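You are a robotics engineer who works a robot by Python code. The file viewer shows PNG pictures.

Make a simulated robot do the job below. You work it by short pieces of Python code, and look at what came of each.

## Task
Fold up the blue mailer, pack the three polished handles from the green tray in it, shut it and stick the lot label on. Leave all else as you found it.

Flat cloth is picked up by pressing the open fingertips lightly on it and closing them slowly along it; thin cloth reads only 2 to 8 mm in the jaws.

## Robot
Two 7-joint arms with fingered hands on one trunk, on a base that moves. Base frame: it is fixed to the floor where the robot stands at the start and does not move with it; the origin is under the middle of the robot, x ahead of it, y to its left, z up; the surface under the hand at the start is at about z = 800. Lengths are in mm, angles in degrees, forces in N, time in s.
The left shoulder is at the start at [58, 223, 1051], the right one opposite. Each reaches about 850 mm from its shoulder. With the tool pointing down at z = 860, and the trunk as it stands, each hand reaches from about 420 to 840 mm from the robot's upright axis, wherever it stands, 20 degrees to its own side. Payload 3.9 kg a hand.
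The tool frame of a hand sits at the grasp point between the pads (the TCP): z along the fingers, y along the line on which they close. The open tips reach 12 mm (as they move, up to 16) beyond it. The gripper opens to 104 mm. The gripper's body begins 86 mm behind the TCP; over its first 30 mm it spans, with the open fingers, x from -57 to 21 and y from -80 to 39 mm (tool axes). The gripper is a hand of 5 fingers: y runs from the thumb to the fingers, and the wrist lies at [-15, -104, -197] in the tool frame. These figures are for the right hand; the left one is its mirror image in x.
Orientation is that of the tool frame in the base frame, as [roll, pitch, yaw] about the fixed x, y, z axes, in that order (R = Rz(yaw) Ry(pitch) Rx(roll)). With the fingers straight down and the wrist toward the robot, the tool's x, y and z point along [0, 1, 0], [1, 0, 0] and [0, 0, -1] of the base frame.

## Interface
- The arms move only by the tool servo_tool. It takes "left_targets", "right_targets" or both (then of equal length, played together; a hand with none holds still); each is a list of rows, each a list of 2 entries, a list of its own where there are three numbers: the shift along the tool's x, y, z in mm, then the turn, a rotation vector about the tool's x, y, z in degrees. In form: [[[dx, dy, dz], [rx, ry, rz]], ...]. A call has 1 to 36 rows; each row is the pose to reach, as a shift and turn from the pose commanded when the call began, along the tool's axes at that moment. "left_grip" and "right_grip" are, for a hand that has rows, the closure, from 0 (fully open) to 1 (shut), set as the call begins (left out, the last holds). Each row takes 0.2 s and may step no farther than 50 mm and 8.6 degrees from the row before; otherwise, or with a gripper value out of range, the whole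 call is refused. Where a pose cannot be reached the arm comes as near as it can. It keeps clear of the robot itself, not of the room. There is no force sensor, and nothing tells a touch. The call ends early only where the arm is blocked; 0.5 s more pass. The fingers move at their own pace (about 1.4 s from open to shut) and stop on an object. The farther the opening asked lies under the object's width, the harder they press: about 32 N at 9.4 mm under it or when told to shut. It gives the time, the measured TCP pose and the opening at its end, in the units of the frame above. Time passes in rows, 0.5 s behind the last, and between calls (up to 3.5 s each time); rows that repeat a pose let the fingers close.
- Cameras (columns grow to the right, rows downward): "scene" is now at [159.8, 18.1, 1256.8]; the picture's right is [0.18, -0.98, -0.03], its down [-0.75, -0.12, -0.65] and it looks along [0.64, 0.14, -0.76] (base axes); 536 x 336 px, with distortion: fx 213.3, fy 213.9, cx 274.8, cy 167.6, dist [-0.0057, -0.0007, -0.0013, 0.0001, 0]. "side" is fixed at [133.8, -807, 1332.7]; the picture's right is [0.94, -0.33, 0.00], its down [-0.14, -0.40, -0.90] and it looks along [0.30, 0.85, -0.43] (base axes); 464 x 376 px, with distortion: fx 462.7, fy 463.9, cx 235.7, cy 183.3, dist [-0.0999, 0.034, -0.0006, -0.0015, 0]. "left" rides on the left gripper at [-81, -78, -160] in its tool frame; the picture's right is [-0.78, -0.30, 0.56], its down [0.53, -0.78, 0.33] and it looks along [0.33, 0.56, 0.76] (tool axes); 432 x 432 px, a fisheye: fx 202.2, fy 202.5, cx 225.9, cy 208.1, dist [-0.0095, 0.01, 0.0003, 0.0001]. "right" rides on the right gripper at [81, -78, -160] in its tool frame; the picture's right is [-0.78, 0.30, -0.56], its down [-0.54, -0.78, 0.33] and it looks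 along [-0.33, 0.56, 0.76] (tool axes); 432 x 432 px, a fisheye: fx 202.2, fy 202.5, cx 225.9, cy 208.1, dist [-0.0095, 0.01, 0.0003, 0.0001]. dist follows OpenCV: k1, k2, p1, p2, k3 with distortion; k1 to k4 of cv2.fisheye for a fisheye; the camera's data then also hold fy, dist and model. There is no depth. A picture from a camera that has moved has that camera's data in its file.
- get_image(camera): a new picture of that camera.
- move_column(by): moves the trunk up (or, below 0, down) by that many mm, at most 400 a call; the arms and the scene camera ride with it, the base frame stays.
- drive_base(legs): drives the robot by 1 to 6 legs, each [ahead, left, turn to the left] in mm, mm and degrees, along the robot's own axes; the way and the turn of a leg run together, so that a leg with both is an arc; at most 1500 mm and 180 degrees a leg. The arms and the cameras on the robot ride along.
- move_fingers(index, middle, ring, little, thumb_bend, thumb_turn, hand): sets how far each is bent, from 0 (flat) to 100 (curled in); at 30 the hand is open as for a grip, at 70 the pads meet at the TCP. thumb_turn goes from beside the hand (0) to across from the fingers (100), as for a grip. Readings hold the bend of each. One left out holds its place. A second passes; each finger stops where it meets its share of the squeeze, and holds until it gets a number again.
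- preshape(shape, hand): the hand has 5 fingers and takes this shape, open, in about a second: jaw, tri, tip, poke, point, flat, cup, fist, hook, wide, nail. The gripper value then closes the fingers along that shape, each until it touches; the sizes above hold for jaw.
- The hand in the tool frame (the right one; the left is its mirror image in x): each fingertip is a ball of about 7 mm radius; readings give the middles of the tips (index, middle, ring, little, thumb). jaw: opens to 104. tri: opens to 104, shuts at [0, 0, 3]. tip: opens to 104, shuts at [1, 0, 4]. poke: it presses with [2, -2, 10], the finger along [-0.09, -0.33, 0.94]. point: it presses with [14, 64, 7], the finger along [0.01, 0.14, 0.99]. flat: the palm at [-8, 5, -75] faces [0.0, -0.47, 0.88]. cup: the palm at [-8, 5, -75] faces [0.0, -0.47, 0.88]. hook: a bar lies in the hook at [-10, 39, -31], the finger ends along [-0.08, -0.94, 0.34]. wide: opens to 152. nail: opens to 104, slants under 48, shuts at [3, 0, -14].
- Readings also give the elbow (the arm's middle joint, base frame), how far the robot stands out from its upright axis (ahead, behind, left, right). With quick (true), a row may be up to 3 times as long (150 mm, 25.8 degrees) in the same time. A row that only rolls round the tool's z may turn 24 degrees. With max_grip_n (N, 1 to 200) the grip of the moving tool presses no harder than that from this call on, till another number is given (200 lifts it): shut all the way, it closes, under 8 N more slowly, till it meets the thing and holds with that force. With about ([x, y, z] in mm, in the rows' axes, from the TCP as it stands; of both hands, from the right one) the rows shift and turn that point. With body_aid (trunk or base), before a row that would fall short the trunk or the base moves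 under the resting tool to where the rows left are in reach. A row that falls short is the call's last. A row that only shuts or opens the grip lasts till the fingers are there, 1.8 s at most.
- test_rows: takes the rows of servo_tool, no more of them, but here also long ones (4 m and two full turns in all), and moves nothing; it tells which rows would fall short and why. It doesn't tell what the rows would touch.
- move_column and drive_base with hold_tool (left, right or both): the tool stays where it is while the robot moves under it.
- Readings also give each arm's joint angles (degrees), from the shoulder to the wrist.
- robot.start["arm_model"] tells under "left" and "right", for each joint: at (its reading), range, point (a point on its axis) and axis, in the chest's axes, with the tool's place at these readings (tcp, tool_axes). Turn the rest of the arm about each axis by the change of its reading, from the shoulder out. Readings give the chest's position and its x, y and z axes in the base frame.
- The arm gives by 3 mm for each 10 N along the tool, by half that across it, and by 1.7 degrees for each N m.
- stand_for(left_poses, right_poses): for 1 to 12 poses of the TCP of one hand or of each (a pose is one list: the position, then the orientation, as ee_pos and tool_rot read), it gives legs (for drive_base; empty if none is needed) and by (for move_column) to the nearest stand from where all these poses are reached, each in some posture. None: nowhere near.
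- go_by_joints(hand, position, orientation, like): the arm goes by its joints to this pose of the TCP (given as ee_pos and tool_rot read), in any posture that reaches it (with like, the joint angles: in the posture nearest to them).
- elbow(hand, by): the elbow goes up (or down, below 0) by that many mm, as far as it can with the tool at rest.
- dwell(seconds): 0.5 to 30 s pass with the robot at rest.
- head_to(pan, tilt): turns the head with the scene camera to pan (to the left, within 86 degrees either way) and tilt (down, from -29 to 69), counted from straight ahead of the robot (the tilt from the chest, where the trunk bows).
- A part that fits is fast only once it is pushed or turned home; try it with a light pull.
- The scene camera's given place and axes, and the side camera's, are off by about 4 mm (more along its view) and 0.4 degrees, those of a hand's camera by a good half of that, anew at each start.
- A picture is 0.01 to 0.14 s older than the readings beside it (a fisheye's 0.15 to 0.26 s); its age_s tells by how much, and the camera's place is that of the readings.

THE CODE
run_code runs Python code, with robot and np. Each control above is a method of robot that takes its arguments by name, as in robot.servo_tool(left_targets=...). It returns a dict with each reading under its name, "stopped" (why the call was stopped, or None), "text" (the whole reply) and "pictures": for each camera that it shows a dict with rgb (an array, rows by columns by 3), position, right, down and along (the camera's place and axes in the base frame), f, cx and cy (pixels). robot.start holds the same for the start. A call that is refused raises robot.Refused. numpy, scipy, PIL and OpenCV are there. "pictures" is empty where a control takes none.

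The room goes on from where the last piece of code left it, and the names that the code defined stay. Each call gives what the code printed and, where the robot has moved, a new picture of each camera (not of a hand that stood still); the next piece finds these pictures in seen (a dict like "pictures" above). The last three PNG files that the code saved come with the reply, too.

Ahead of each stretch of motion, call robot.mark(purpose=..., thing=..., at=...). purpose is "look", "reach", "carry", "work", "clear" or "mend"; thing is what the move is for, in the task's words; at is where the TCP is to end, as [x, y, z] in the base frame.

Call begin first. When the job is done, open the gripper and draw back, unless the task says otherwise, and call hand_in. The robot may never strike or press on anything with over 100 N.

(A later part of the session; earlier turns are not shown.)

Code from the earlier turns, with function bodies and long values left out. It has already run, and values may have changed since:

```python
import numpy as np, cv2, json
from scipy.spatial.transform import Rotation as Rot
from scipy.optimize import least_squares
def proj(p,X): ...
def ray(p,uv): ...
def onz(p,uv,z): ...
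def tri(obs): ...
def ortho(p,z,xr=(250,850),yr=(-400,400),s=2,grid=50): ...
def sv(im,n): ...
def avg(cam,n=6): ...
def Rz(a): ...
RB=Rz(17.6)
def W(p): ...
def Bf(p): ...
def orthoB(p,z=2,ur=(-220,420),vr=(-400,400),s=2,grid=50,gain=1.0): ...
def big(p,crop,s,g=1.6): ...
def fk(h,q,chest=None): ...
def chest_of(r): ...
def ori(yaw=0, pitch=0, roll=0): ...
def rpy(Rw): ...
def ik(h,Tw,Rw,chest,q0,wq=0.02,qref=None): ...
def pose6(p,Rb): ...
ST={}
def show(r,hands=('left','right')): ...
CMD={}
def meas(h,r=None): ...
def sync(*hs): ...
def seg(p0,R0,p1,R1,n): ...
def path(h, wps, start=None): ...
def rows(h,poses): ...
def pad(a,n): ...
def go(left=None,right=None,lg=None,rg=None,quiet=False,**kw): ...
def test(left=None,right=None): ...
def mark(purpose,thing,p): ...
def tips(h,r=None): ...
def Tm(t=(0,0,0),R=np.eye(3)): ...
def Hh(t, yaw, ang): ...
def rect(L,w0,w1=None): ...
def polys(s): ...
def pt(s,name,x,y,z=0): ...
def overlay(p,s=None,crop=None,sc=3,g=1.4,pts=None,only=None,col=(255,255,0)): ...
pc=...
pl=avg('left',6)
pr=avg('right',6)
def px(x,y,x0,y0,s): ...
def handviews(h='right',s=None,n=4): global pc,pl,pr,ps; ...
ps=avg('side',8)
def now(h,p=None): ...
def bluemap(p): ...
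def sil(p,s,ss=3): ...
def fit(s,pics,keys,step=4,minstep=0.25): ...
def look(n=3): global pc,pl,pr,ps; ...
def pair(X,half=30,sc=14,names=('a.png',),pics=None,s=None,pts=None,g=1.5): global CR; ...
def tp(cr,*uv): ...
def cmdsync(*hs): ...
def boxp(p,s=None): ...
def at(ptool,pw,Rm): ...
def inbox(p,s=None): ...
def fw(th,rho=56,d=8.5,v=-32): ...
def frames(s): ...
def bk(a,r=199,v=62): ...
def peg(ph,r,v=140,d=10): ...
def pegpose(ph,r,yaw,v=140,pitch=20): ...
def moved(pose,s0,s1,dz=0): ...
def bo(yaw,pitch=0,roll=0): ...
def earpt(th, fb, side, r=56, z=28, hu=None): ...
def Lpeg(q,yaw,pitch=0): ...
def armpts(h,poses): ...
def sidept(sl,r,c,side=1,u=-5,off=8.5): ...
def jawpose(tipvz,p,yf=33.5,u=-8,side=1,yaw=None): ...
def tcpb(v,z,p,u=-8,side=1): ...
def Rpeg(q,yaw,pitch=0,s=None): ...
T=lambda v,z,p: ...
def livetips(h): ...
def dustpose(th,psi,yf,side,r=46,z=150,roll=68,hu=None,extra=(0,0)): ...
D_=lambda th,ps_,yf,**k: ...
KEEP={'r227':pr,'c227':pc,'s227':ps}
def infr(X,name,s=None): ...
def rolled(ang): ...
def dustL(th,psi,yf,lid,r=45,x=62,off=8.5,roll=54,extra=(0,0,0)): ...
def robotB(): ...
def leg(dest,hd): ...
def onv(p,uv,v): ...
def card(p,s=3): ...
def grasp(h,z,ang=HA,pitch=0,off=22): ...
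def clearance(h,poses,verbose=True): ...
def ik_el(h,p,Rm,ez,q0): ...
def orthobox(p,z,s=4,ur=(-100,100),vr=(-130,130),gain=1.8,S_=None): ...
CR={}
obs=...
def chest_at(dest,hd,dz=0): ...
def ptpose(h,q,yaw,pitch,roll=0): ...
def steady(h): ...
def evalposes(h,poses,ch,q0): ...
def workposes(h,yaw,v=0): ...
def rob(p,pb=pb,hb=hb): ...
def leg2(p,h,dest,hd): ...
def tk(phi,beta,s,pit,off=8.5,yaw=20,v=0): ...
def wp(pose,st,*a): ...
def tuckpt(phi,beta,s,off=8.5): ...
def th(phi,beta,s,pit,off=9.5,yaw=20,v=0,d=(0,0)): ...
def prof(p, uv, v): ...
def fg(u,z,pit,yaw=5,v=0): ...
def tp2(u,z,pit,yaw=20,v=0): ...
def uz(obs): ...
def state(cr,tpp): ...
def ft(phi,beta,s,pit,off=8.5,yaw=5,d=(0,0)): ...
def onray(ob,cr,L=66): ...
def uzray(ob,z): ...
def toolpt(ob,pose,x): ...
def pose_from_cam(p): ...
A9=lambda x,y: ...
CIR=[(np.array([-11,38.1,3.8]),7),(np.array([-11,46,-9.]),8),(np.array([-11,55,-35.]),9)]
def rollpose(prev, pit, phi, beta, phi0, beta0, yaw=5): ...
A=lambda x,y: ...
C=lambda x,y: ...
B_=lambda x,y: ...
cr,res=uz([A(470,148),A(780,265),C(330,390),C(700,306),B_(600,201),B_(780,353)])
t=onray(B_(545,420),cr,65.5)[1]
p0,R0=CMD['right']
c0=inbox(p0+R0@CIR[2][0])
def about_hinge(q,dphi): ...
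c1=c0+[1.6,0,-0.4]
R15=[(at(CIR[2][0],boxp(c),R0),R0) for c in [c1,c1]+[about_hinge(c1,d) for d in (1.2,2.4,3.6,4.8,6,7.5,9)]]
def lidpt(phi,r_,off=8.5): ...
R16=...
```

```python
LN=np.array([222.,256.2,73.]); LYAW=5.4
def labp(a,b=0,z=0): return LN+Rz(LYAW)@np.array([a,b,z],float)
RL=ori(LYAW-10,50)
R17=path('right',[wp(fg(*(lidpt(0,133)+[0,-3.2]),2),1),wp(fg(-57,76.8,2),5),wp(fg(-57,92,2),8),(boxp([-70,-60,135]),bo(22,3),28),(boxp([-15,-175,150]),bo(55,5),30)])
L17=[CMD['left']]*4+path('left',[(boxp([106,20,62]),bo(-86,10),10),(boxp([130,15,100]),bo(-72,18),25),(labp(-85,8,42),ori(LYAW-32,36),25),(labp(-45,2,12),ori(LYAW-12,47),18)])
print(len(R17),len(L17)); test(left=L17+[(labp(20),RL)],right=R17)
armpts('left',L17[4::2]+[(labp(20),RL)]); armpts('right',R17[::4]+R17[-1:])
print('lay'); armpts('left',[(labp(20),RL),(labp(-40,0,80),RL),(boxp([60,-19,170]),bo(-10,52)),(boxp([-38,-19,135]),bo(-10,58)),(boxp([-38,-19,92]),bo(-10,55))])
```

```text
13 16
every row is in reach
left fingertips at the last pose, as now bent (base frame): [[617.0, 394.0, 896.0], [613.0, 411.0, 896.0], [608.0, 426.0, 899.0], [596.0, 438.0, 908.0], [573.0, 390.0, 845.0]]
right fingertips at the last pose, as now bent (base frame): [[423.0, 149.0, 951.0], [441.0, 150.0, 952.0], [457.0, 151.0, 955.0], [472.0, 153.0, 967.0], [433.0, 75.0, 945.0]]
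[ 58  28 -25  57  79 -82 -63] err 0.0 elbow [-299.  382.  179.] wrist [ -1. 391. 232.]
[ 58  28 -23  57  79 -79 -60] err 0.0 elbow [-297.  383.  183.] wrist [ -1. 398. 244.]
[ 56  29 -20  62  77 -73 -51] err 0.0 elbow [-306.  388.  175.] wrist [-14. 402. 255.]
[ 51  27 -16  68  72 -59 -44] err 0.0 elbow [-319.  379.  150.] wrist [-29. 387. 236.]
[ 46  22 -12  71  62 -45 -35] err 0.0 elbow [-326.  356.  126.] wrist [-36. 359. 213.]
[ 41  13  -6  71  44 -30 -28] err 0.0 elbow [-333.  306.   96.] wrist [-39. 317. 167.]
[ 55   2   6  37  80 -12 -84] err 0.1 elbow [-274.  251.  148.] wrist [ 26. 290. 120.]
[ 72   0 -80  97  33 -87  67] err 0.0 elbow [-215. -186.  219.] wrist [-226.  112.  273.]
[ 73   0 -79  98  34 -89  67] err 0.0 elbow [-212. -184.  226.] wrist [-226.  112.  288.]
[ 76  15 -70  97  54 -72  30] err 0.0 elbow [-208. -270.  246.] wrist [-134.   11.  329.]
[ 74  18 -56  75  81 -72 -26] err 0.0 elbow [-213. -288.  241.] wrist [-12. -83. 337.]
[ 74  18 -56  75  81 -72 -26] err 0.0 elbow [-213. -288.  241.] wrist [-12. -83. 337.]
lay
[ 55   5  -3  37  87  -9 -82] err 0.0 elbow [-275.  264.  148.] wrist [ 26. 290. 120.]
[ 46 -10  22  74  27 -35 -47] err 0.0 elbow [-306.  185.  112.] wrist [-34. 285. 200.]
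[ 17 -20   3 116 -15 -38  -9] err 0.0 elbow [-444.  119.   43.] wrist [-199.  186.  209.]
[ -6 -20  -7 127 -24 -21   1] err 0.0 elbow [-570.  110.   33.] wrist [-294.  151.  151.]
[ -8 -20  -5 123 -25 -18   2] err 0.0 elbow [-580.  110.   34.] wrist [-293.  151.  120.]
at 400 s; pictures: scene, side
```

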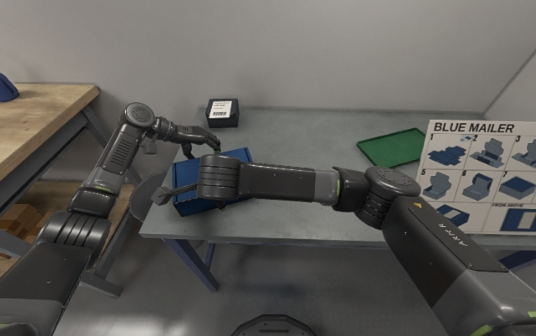

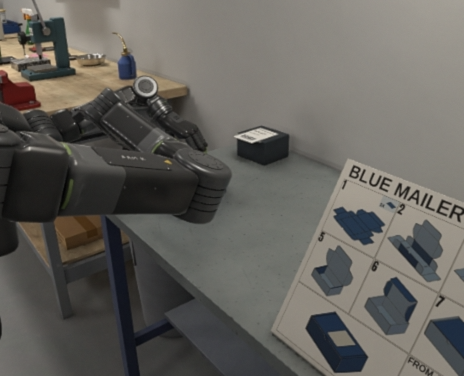

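```python
R17=path('right',[wp(fg(*(lidpt(0,133)+[0,-3.2]),2),2),wp(fg(-57,76.8,2),5),wp(fg(-57,92,2),8),(boxp([-70,-60,125]),bo(22,3),28),(boxp([-5,-180,125]),bo(58,5),30)])
mark('reach','lot label',labp(20))
r=go(left=L17[:4],right=R17[:4],quiet=True)
r=go(left=L17[4:],right=R17[4:],lg=0.68)
look(4); KEEP['r405']=pr; KEEP['c405']=pc; KEEP['l405']=pl; KEEP['s405']=ps
print(livetips('left').round(1))
sv(big(pl,(120,90,380,330),4,1.2),'a.png'); sv(big(pr,(0,60,300,360),3.4,1.6),'b.png'); sv(big(ps,(110,90,310,240),5,1.5),'c.png')
```

```text
{'stopped': None, 'clock': 404.6, 'robot x, y, heading': [-94.5, -90.0, 20.3], 'chest position': [-99.7, -92.9, 1139.8], 'head pan, tilt': [0.0, 44.0]}
left B [174.7 254.   84.9] z [ 0.72 -0.08 -0.68] y [ 0.68 -0.08  0.73] gap 34.0 jaw q [ 40   9  -6  70  30 -22 -19] elbow [-336  285   87]
right B [ 11.4  37.  126.5] z [ 0.02  0.09 -1.  ] y [0.2  0.98 0.09] gap 60.1 jaw q [ 77  20 -64  71  90 -66 -32] elbow [-211 -296  255]
   left meas-cmd [-2.3  0.  -0.1] rot [0.2 0.2 0. ]
   right meas-cmd [-3.5  0.   1.5] rot [ 0.3  0.  -0. ]
[[194.4 245.7 100. ]
 [195.4 262.2 100. ]
 [195.5 278.9 103. ]
 [188.9 294.7 113. ]
 [160.7 255.4  65. ]]
at 405 s; pictures: scene, right, left, side, a.png, b.png, c.png
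```

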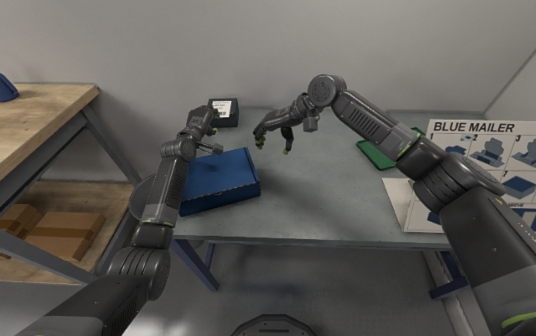

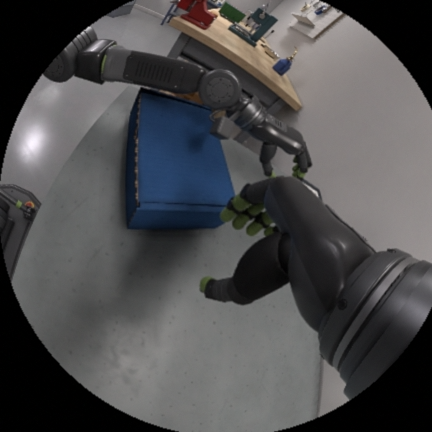

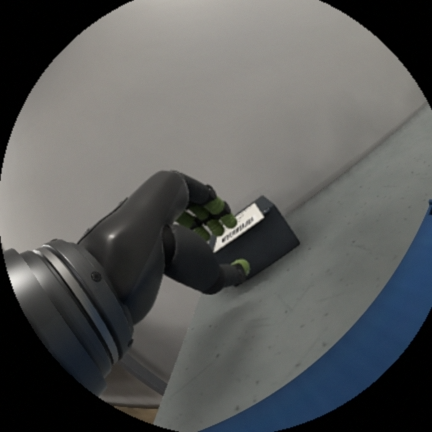

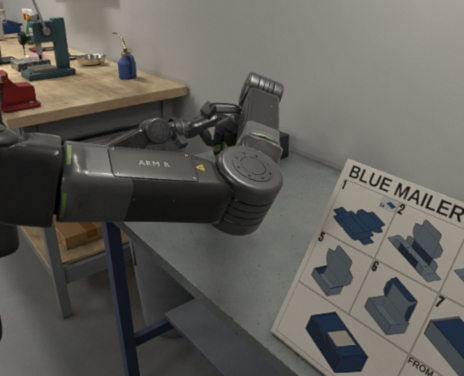

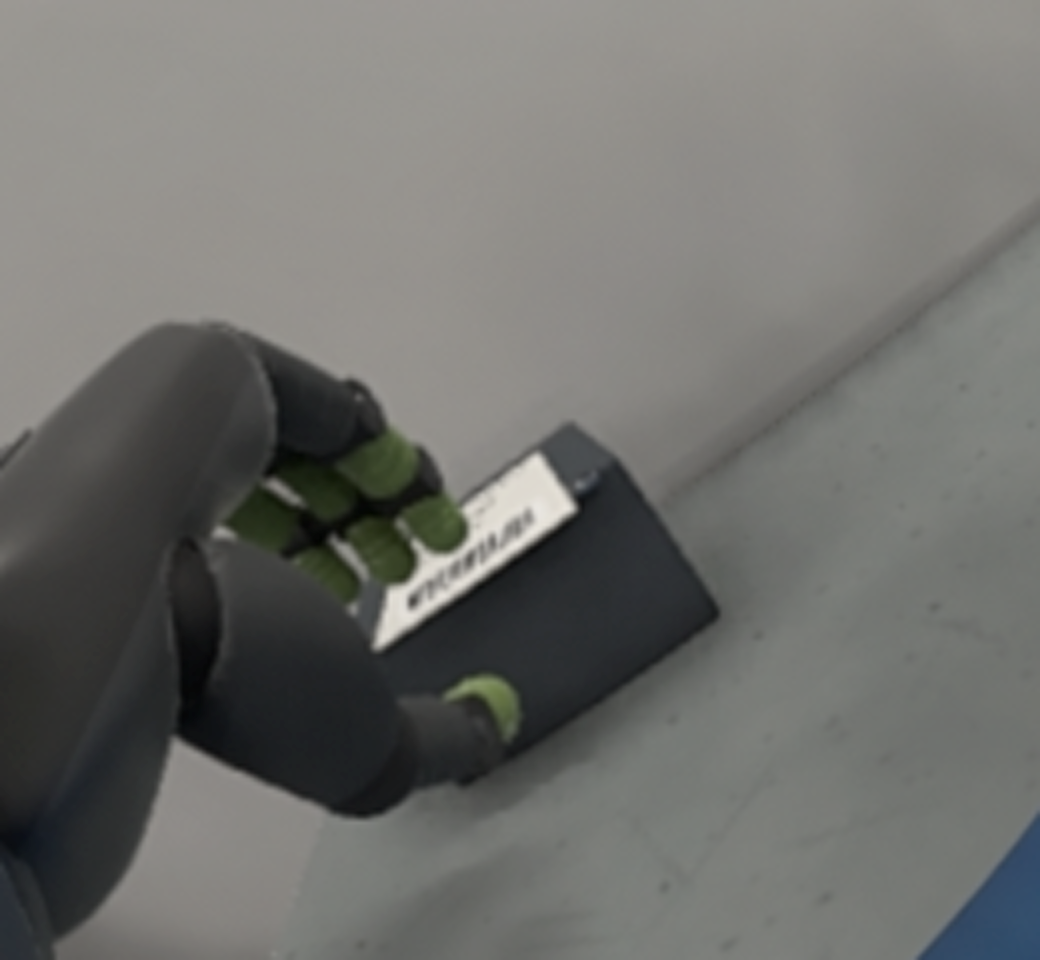

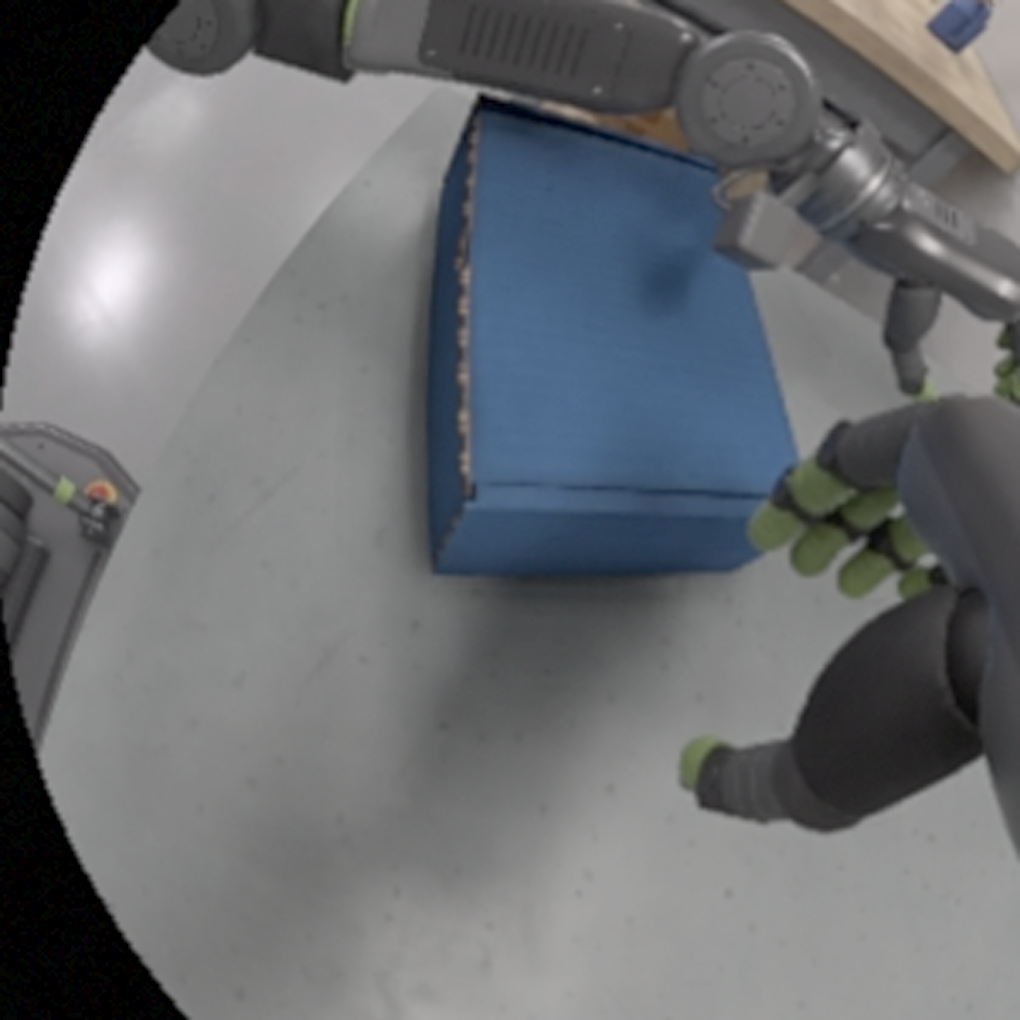

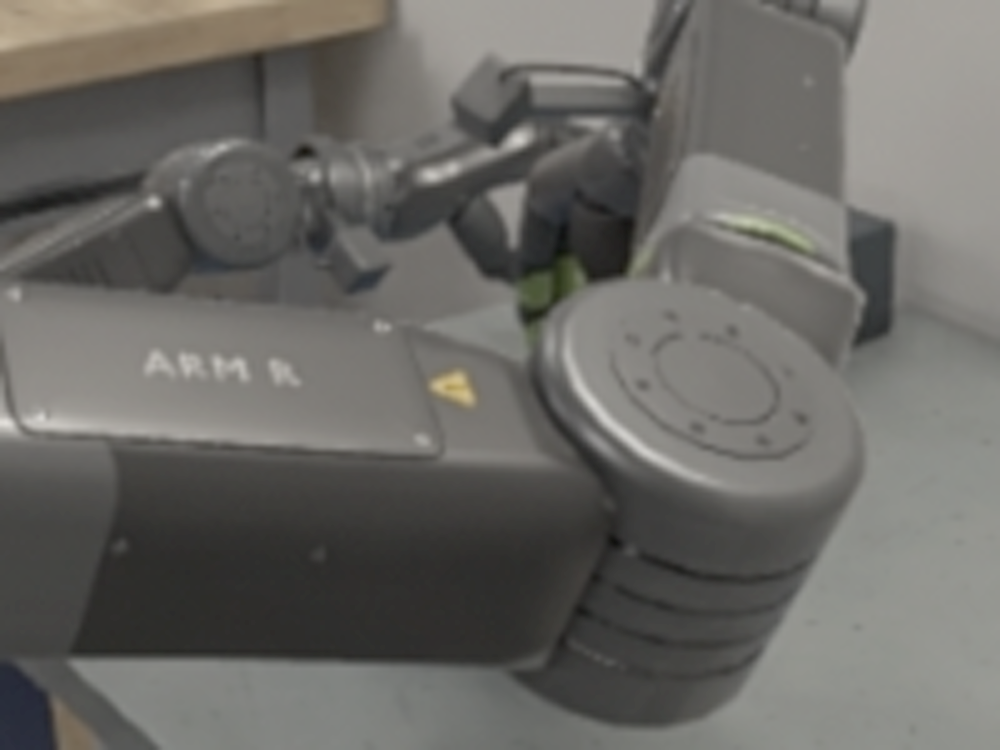

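```python
A=lambda x,y:(pl,px(x,y,120,90,4))
for n,xy in {'nl':(374,652),'nr':(580,508),'fr':(540,451),'dbr':(720,612),'dtr':(617,460)}.items():
    o=obs[n]; ob=[A(*xy)]+[(KEEP[k],px(*q,*CR[k],7)) for k,q in zip(('l251','l257'),o)]
    X,res=tri(ob); X2,_=tri(ob+[(KEEP['r227'],px(*o[2],*CR['r227'],7)),(KEEP['s337'],px(*o[3],225,115,13))]); print(n,Bf(X).round(1),np.array(res).tolist(),Bf(X2).round(1))
# thumb and index as the left camera sees them
for n,xy,i in (('thumb',(490,704),4),('index',(440,526),0)):
    T=tips('left')[i]; print(n,T.round(1),proj(pl,W(T)).round(1),px(*xy,120,90,4).round(1))
def foreclear(poses):
    q=np.array(ST['left_joint angles'],float); ch=chest_of(ST)
    for p_,R_ in poses:
        q,err,mg=ik('left',W(p_),RB@R_,ch,q); P=Bf(fk('left',q,ch)[2]); ln=np.array([inbox(x) for x in np.linspace(P[3],P[5],30)])
        d=np.linalg.norm(np.maximum(np.abs(ln-[0,0,37.5])-[78,118,37.5],0),axis=1); print(p_.round(0),q.round(0),round(err,1),'elbow',P[3].round(0),'wrist',P[5].round(0),'axis-box',d.min().round(0),'at',int(d.argmin()))
L18=path('left',[(labp(-15,1,3),ori(LYAW-11,49),12),(labp(20,0,0),RL,8)])
foreclear([CMD['left']]+L18)
```

```text
nl [221.6 293.3  74.3] [[-0.2, 0.0], [-0.3, 0.1], [0.4, 0.1]] [218.4 293.8  74.7]
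nr [231.4 216.1  75. ] [[-0.6, -1.2], [-0.6, 0.3], [0.4, 0.4]] [226.1 217.3  74.3]
fr [347.5 227.2  76.1] [[-0.8, -1.0], [-1.0, 0.3], [0.8, 0.7]] [340.8 228.8  76.5]
dbr [267.  199.1   3.1] [[-0.7, -1.4], [-0.4, 0.2], [0.1, 0.7]] [262.9 200.3   3.2]
dtr [266.6 199.7  73.2] [[-1.1, -1.6], [-1.0, 0.0], [0.6, 1.3]] [261.5 201.   73.1]
thumb [159.8 255.7  64.5] [239.6 268.6] [242.1 265.6]
index [193.  245.9  99.6] [228.9 222.7] [229.6 221.1]
[177. 254.  85.] [ 40.   9.  -6.  68.  32. -21. -19.] 0.0 elbow [-333.  287.   89.] wrist [-35. 294. 143.] axis-box 45.0 at 16
[187. 255.  82.] [ 42.  10.  -8.  65.  33. -18. -20.] 0.0 elbow [-326.  288.   96.] wrist [-26. 293. 138.] axis-box 44.0 at 16
[197. 255.  79.] [ 44.  10. -10.  60.  36. -15. -21.] 0.0 elbow [-319.  290.  103.] wrist [-17. 292. 132.] axis-box 43.0 at 15
[207. 256.  76.] [ 46.  11. -13.  56.  39. -11. -22.] 0.0 elbow [-311.  294.  112.] wrist [ -8. 292. 127.] axis-box 44.0 at 15
[214. 256.  75.] [ 48.  11. -15.  53.  41.  -9. -22.] 0.0 elbow [-304.  296.  119.] wrist [ -1. 292. 125.] axis-box 47.0 at 14
[221. 257.  75.] [ 50.  12. -17.  50.  43.  -7. -22.] 0.0 elbow [-297.  298.  127.] wrist [  5. 291. 124.] axis-box 49.0 at 29
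[228. 257.  74.] [ 52.  12. -21.  46.  45.  -4. -21.] 0.0 elbow [-290.  301.  137.] wrist [ 12. 291. 122.] axis-box 48.0 at 29
[235. 258.  74.] [ 55.  13. -26.  43.  48.  -2. -20.] 0.0 elbow [-283.  304.  148.] wrist [ 19. 291. 121.] axis-box 47.0 at 29
[242. 258.  73.] [ 57.  14. -33.  38.  50.   2. -16.] 0.0 elbow [-274.  306.  161.] wrist [ 26. 290. 120.] axis-box 47.0 at 28
at 405 s; pictures: none, as the robot has not moved
```

```python
LN=np.array([224.5,255.3,73.3]); RL=ori(LYAW-10,49.5)
L18=path('left',[(labp(-15,0,8),ori(LYAW-11,48),12),(labp(21,0,2.3),RL,8)])
test(left=L18)
r=go(left=L18)
look(4); KEEP['l407']=pl
print(livetips('left').round(1))
sv(big(pl,(150,130,350,330),5,1.2),'a.png'); sv(big(pr,(100,40,360,260),4,1.6),'b.png'); sv(big(pc,(170,80,270,180),9,1.3),'c.png')
```

```text
every row is in reach
left fingertips at the last pose, as now bent (base frame): [[615.0, 393.0, 892.0], [612.0, 410.0, 892.0], [605.0, 425.0, 894.0], [594.0, 437.0, 904.0], [582.0, 392.0, 855.0]]
{'stopped': None, 'clock': 407.4, 'robot x, y, heading': [-94.5, -89.9, 20.3], 'chest position': [-99.2, -92.8, 1139.8], 'head pan, tilt': [0.0, 44.0]}
left B [243.2 256.9  76.9] z [ 0.76 -0.06 -0.65] y [ 0.65 -0.05  0.76] gap 34.0 jaw q [ 57  13 -28  40  51  -1 -22] elbow [-277  300  157]
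   left meas-cmd [-2.2 -0.4  1.3] rot [ 0.1 -0.1 -0.1]
[[261.7 249.5  92. ]
 [264.  266.7  92. ]
 [261.9 283.1  94. ]
 [255.  297.8 104. ]
 [229.9 258.6  55. ]]
at 407 s; pictures: scene, left, side, a.png, b.png, c.png
```

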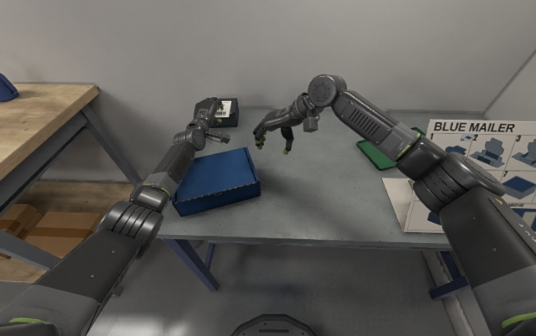

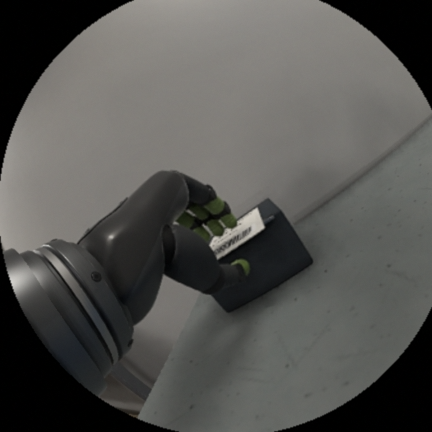

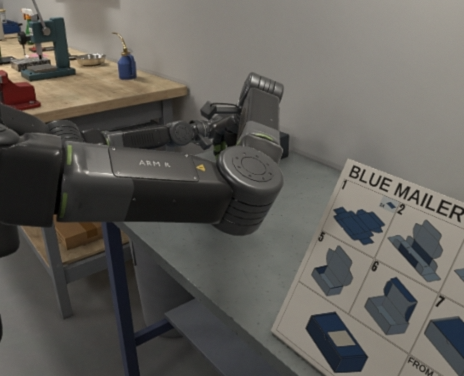

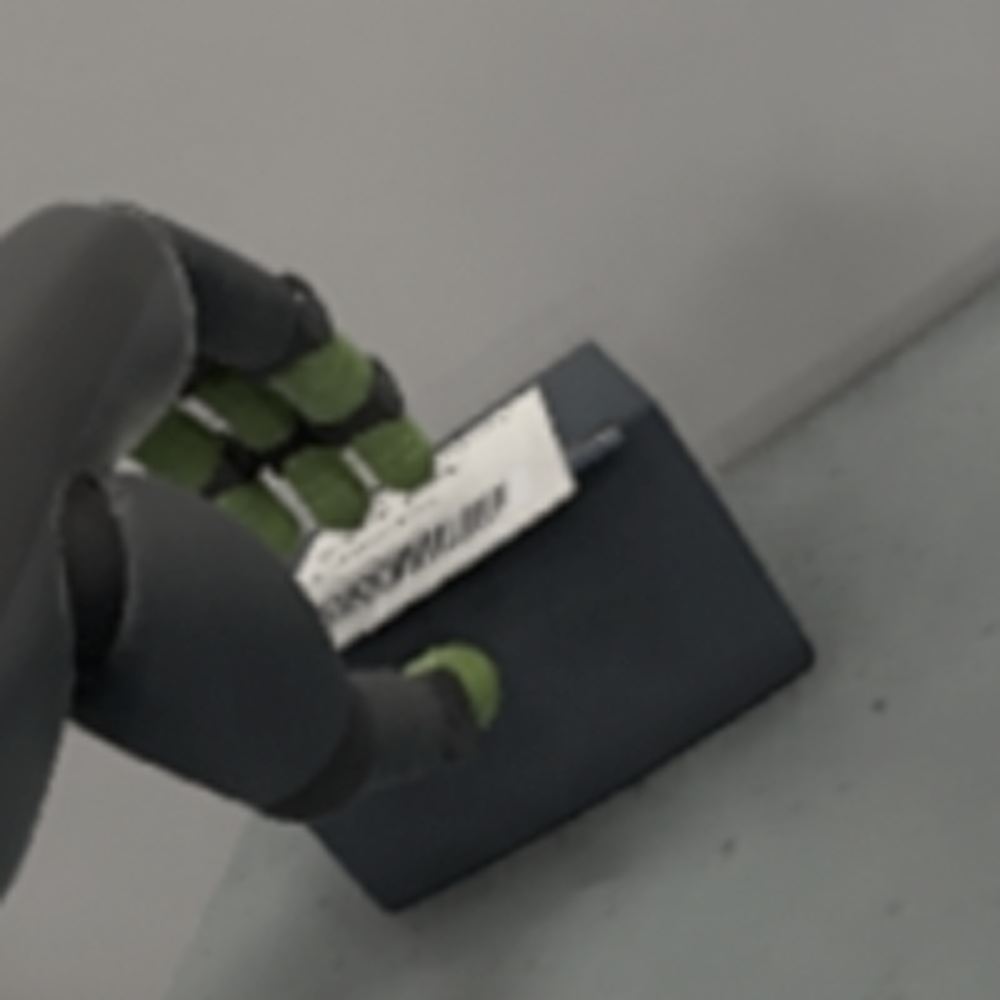

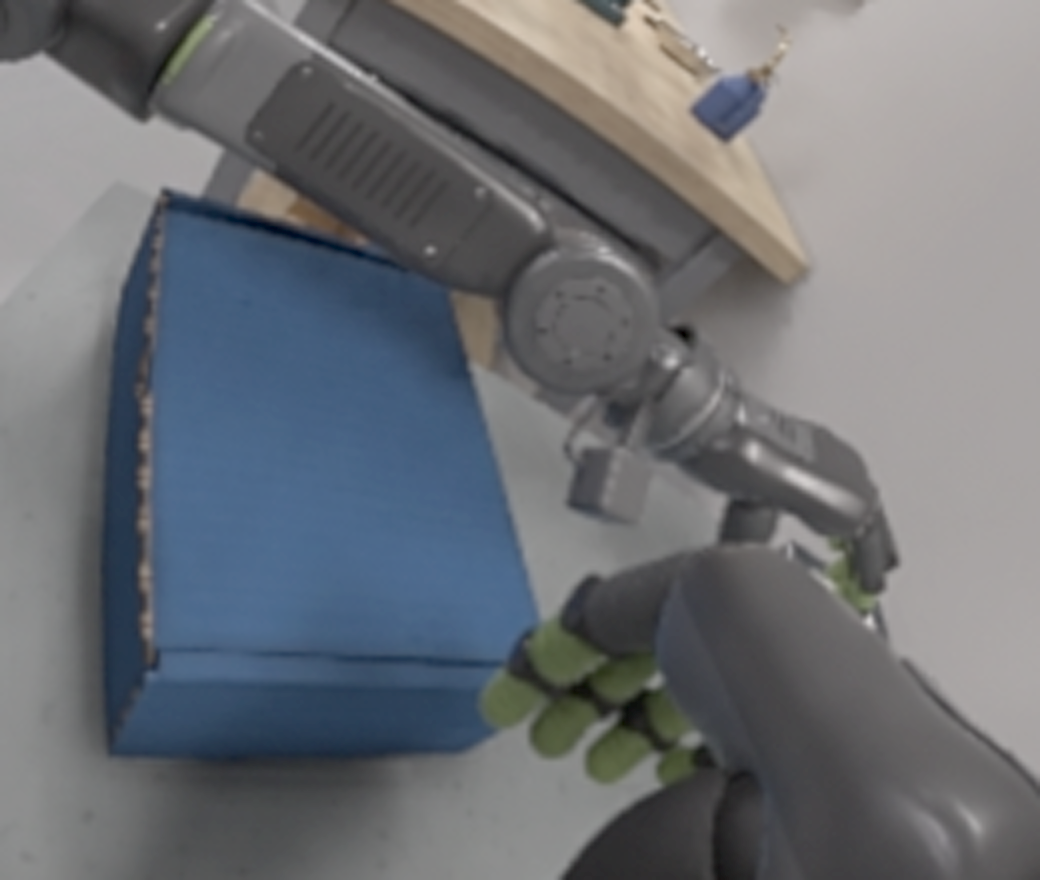

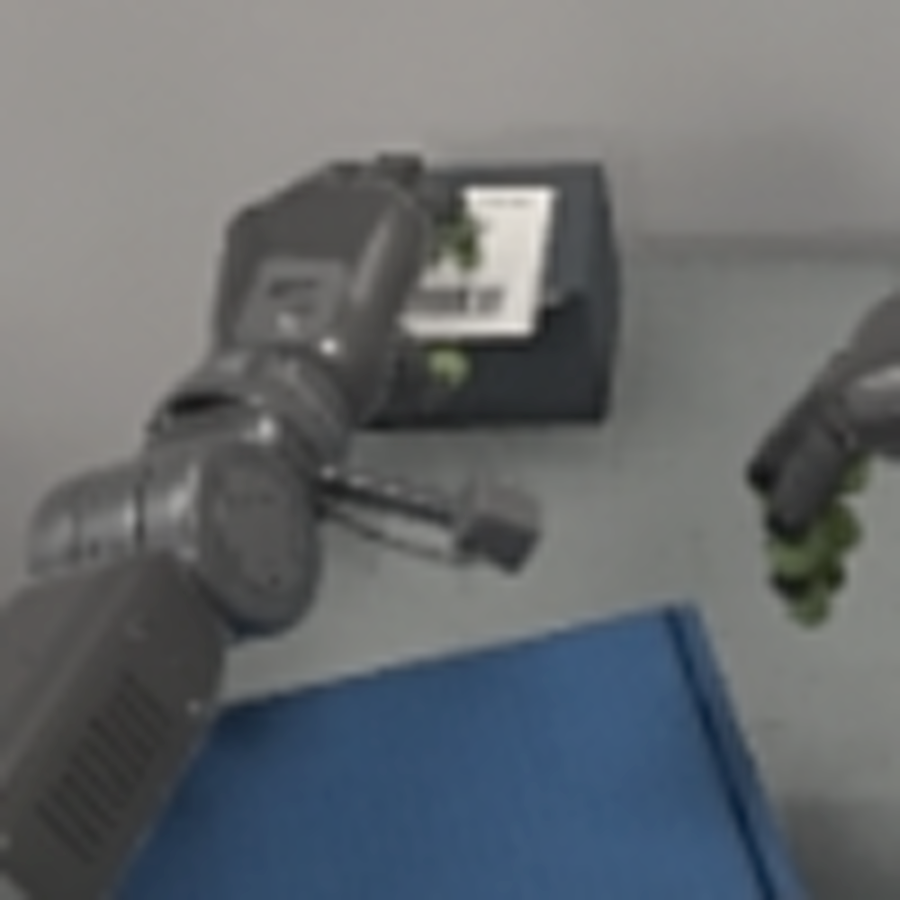

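```python
r=go(left=[CMD['left']]*4,lg=1.0,max_grip_n=12)
look(4); KEEP['l409']=pl
print(livetips('left').round(1),ST['left_bend'])
sv(big(pl,(150,130,350,330),5,1.2),'a.png'); sv(big(pc,(170,80,270,180),9,1.3),'c.png')
```

```text
{'stopped': None, 'clock': 409.6, 'robot x, y, heading': [-94.5, -90.0, 20.3], 'chest position': [-99.7, -93.3, 1139.8], 'head pan, tilt': [0.0, 44.0]}
left B [243.2 254.8  80.3] z [ 0.77 -0.06 -0.64] y [ 0.64 -0.06  0.77] gap 6.8 jaw q [ 57  13 -28  40  51   0 -22] elbow [-279  304  158]
   left meas-cmd [-2.2 -2.5  4.7] rot [ 0.2 -0.7 -0.2]
[[251.6 250.7  79. ]
 [253.9 267.8  80. ]
 [250.8 284.5  80. ]
 [242.  299.9  88. ]
 [238.2 258.1  66. ]] [70.0, 69.0, 70.0, 71.0, 66.0, 100.0]
at 410 s; pictures: scene, left, side, a.png, c.png
```

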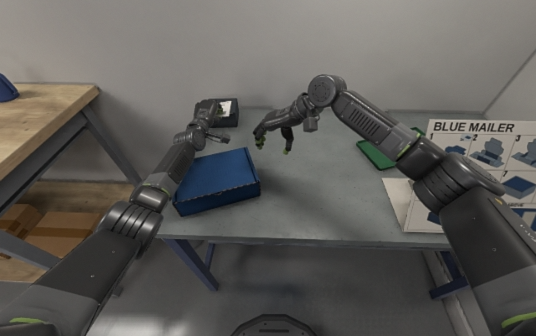

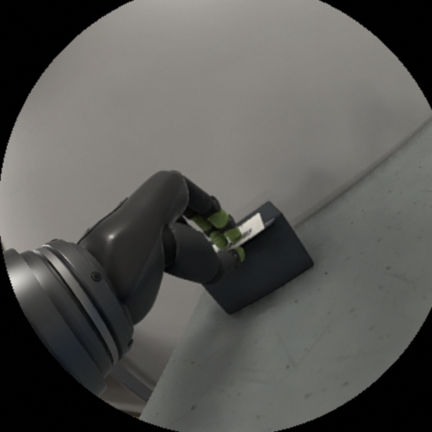

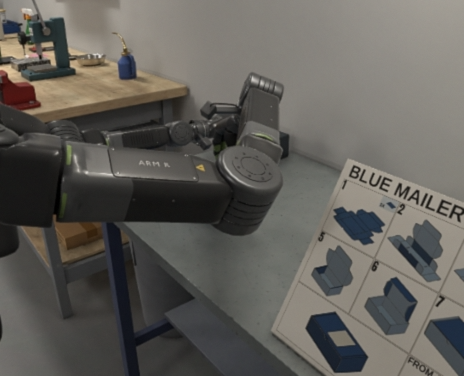

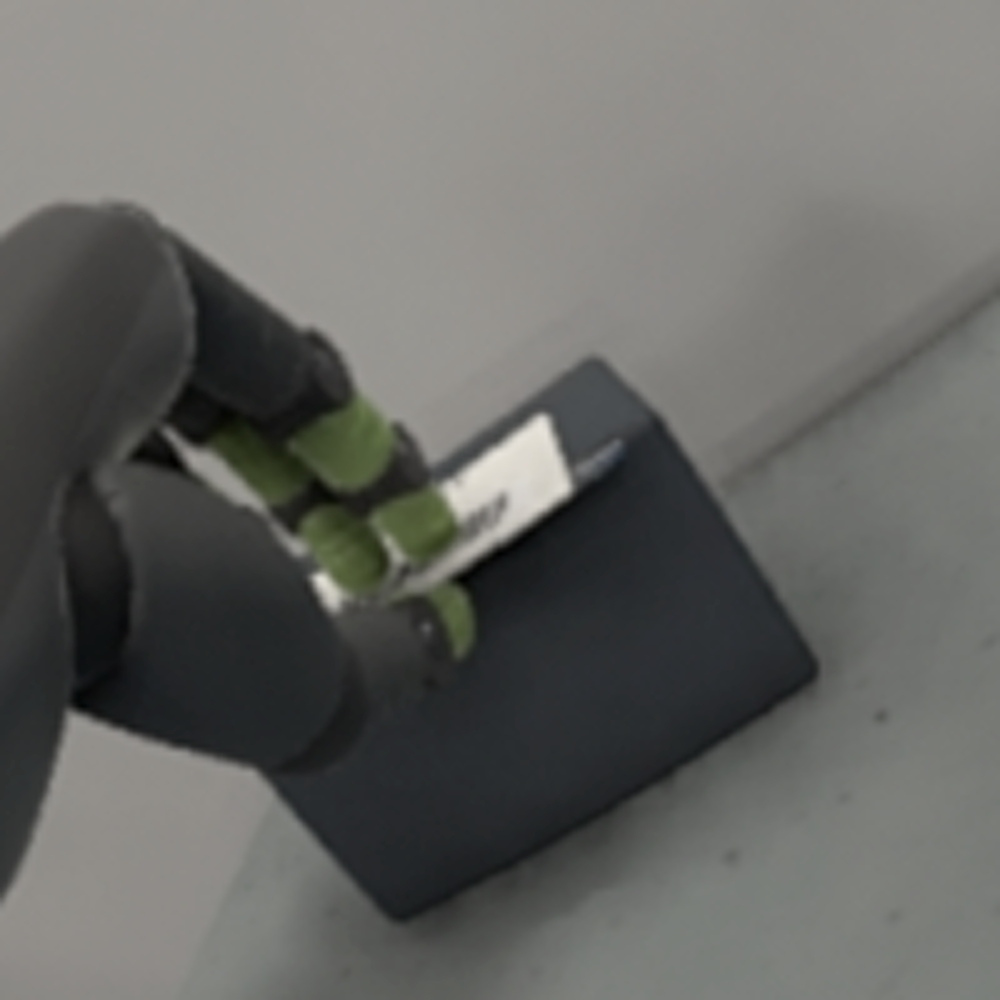

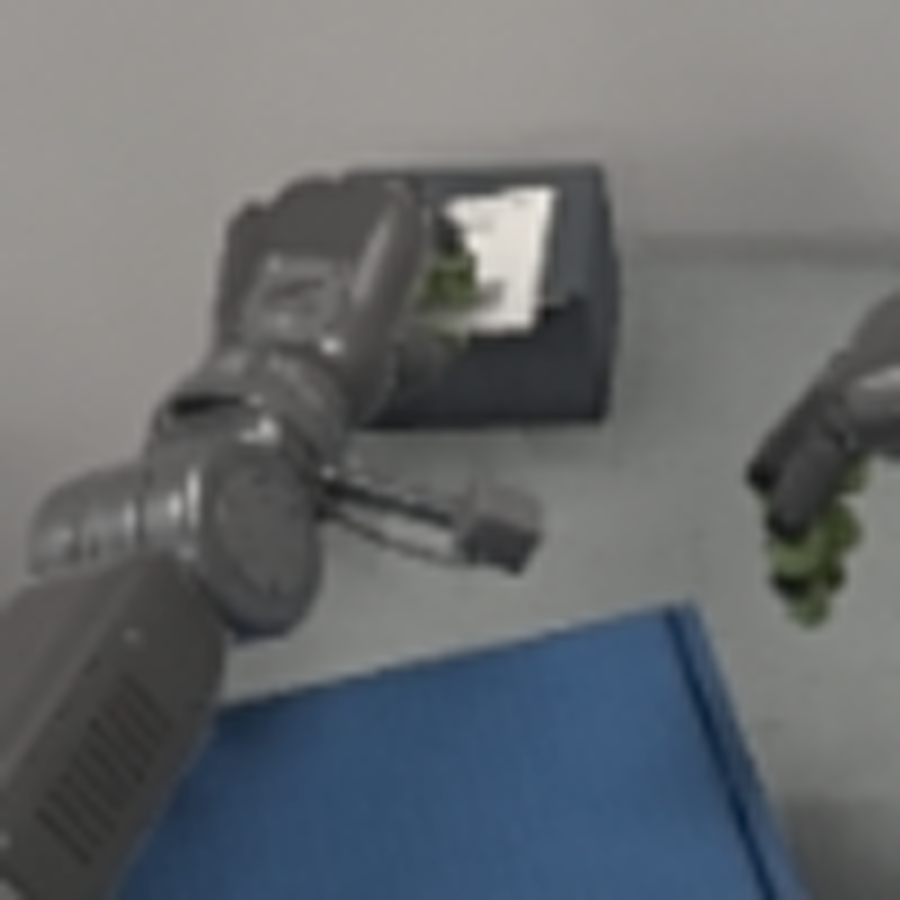

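```python
mark('carry','lot label',boxp([-38,-19,95]))
L19=path('left',[(labp(16,0,12),RL,4),(labp(0,0,35),RL,8),(labp(-20,0,75),ori(LYAW-10,53),14)])
print(len(L19)); test(left=L19)
r=go(left=L19)
look(4); KEEP['l412']=pl; KEEP['r412']=pr; KEEP['c412']=pc
print(livetips('left').round(1),ST['left_bend'])
sv(big(pl,(150,130,350,330),5,1.2),'a.png'); sv(big(pr,(180,60,380,260),5,1.4),'b.png'); sv(big(pc,(170,60,270,160),9,1.3),'c.png')
```

```text
11
every row is in reach
left fingertips at the last pose, as now bent (base frame): [[567.0, 375.0, 952.0], [564.0, 391.0, 953.0], [556.0, 407.0, 953.0], [543.0, 418.0, 961.0], [553.0, 378.0, 939.0]]
{'stopped': None, 'clock': 412.9, 'robot x, y, heading': [-94.5, -89.9, 20.3], 'chest position': [-99.4, -93.1, 1139.8], 'head pan, tilt': [0.0, 44.0]}
left B [203.2 251.  146.8] z [ 0.79 -0.06 -0.61] y [ 0.6  -0.05  0.8 ] gap 1.1 jaw q [ 46   6  -2  67  28 -20 -20] elbow [-311  268  107]
   left meas-cmd [-1.4 -2.4 -1.5] rot [0.2 0.3 0. ]
[[208.6 247.5 150. ]
 [208.1 262.4 149. ]
 [205.3 280.  150. ]
 [198.7 295.8 158. ]
 [200.6 252.1 143. ]] [71.0, 71.0, 72.0, 72.0, 69.0, 100.0]
at 413 s; pictures: scene, left, side, a.png, b.png, c.png
```

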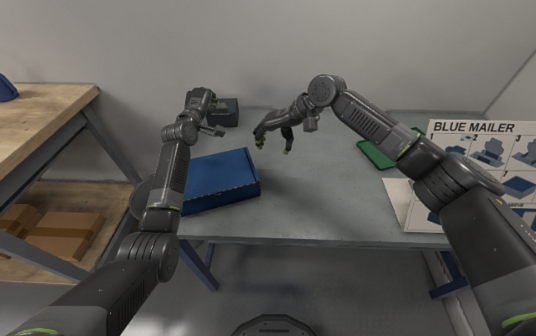

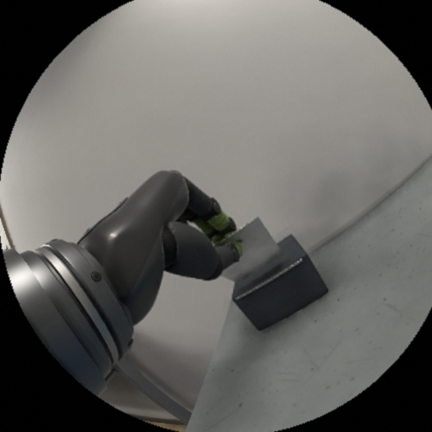

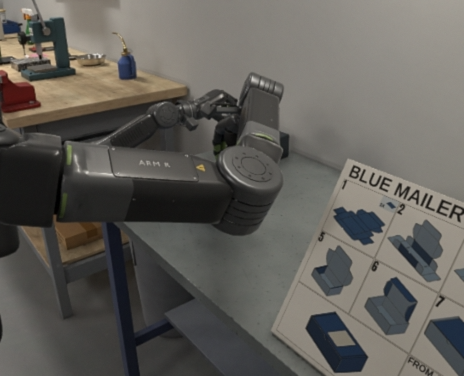

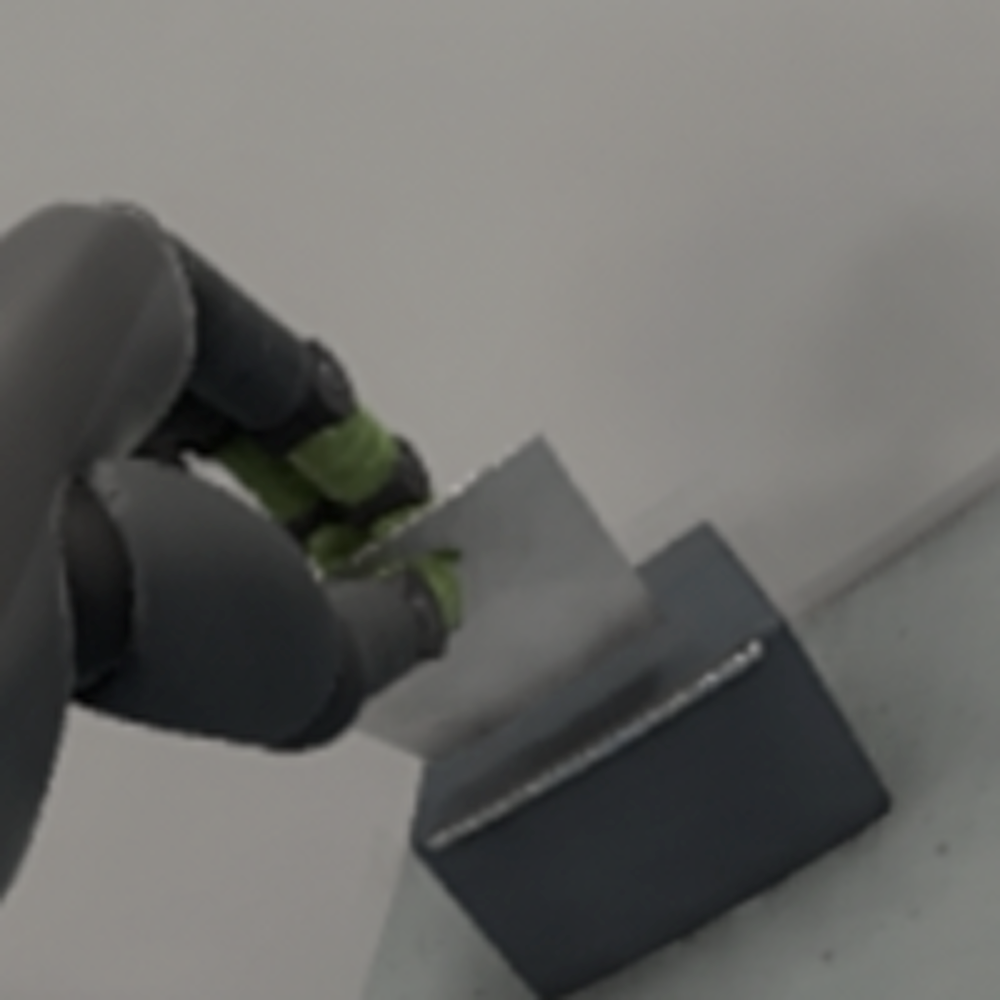

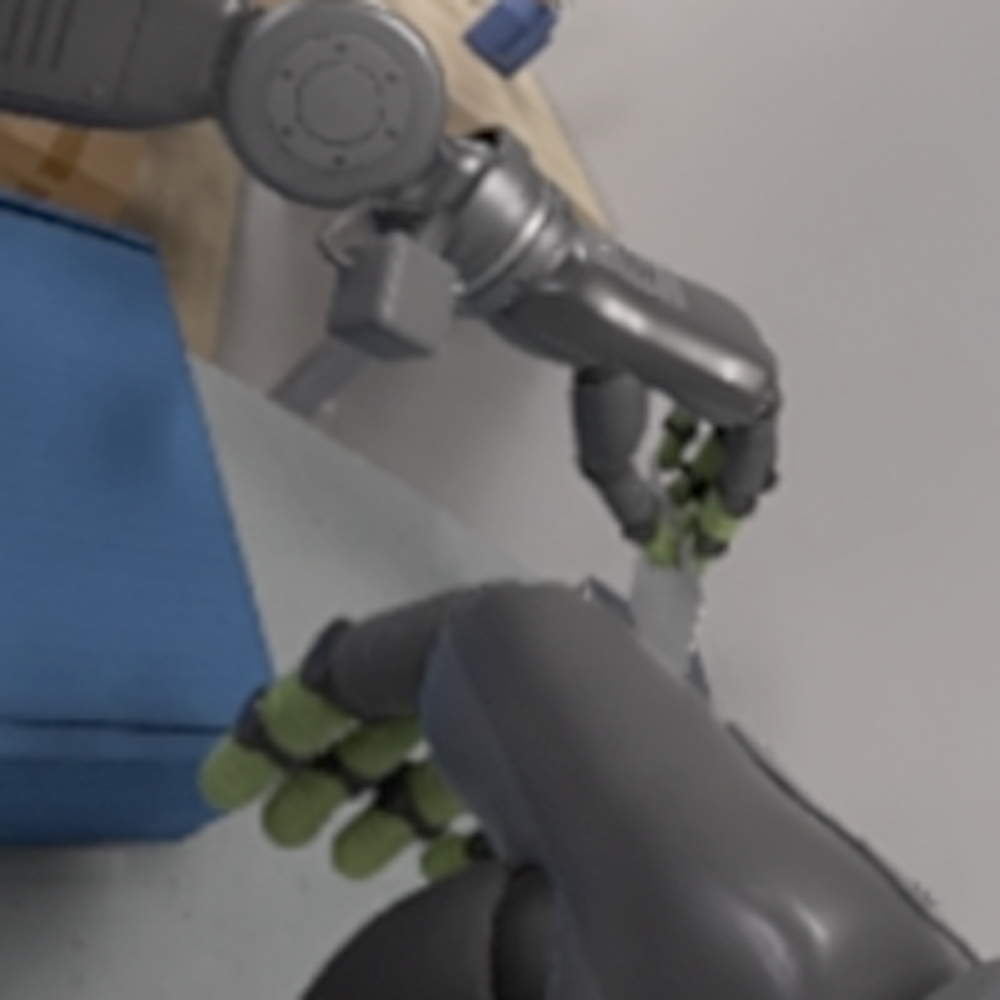

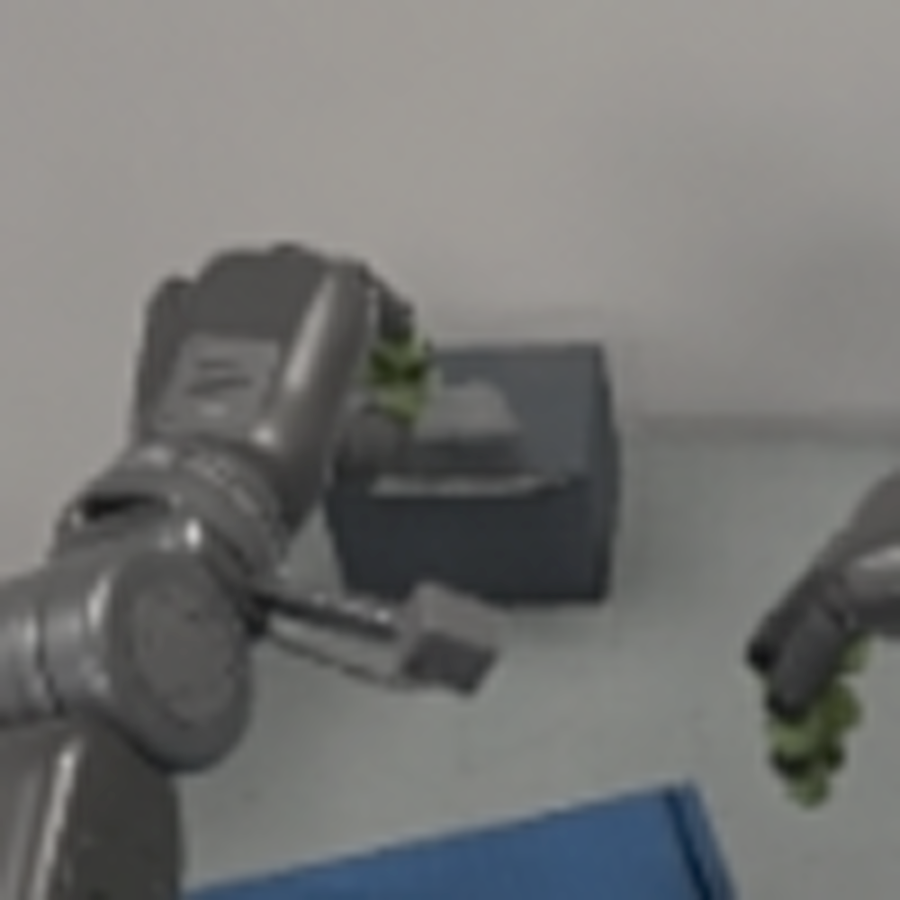

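```python
A=lambda x,y:(pl,px(x,y,150,130,5))
LC={'nl':[0,38.5,0],'nr':[0,-38.5,0],'fl':[116.5,38.5,0],'fr':[116.5,-38.5,0]}
def fitlabel(obsl,p0,R0,extra=None):
    # obsl: (corner name or (name1,name2) for a point on that edge, (picture, pixel))
    def f(x):
        Rm=R0@Rot.from_rotvec(x[3:]).as_matrix(); o=p0+x[:3]; out=[]
        for n,(p,uv) in obsl:
            if isinstance(n,str): out+=list(proj(p,W(o+Rm@LC[n]))-uv)
            else:
                c=proj(p,W(np.linspace(o+Rm@LC[n[0]],o+Rm@LC[n[1]],200))); out.append(np.linalg.norm(c-uv,axis=1).min())
        if extra: out+=list(extra(o,Rm))
        return np.array(out)
    s=least_squares(f,np.zeros(6),x_scale=[1,1,1,.01,.01,.01]); return p0+s.x[:3],R0@Rot.from_rotvec(s.x[3:]).as_matrix(),np.round(s.fun,1)
pm,Rmm=meas('left')
R0=Rmm@np.array([[0,1,0],[0,0,1],[1,0,0.]])   # label x along tool z, y along tool x, z along tool y
print(np.linalg.det(R0))
ex=lambda o,Rm:[0.5*((pm+Rmm@[0,0,3.5]-o)@Rm[:,2])]
o,RLb,res=fitlabel([('nr',A(543,432)),('fr',A(665,612)),('fl',A(422,758)),(('nl','nr'),A(400,540)),(('nl','fl'),A(360,728))],pm+Rmm@[0,0,-14],R0,ex)
print(res); LT=(Rmm.T@(o-pm),Rmm.T@RLb); print(LT[0].round(1)); print(LT[1].round(2))
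print({k:(o+RLb@v).round(0).tolist() for k,v in LC.items()})
L20=path('left',[(labp(-60,0,105),ori(LYAW-9,56),22),(boxp([90,-25,180]),bo(-17,58),36),(boxp([-38,-19,160]),bo(-10,60),32)])
print(len(L20)); test(left=L20+[(boxp([-38,-19,125]),bo(-10,60)),(boxp([-38,-19,92]),bo(-10,55)),(boxp([-80,-10,92]),bo(-10,55))]); foreclear(L20[::2])
```

```text
0.9999999999999998
[ 0.7  0.6 -1.2  0.2  1.4 -0.3  1.2  0.3  0.6]
[ -0.7  -0.8 -13.8]
[[ 0.19  0.97  0.14]
 [-0.04 -0.13  0.99]
 [ 0.98 -0.19  0.01]]
{'nl': [186.0, 289.0, 155.0], 'nr': [198.0, 213.0, 154.0], 'fl': [275.0, 304.0, 82.0], 'fr': [287.0, 228.0, 81.0]}
12
every row is in reach
left fingertips at the last pose, as now bent (base frame): [[287.0, 202.0, 894.0], [278.0, 214.0, 893.0], [266.0, 227.0, 894.0], [252.0, 237.0, 902.0], [278.0, 202.0, 886.0]]
[191. 252. 158.] [ 44.   5.  -1.  72.  26. -21. -20.] 0.0 elbow [-316.  265.   99.] wrist [-28. 284. 190.] axis-box 72.0 at 14
[165. 250. 178.] [ 39.   3.   2.  81.  22. -25. -18.] 0.0 elbow [-333.  254.   83.] wrist [-56. 279. 202.] axis-box 79.0 at 16
[107. 232. 179.] [ 30.  -5.   6.  97.  12. -30. -17.] 0.0 elbow [-377.  205.   53.] wrist [-115.  248.  199.] axis-box 96.0 at 21
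[ 50. 215. 180.] [ 21. -13.   6. 111.   4. -32. -18.] 0.0 elbow [-424.  158.   37.] wrist [-173.  217.  196.] axis-box 124.0 at 26
[  1. 200. 172.] [ 11. -19.   3. 119.  -1. -30. -19.] 0.0 elbow [-475.  121.   33.] wrist [-222.  191.  185.] axis-box 146.0 at 29
[-48. 184. 164.] [  0. -20.  -4. 126. -15. -26.  -8.] 0.0 elbow [-532.  112.   30.] wrist [-270.  164.  174.] axis-box 180.0 at 29
at 413 s; pictures: scene, side
```

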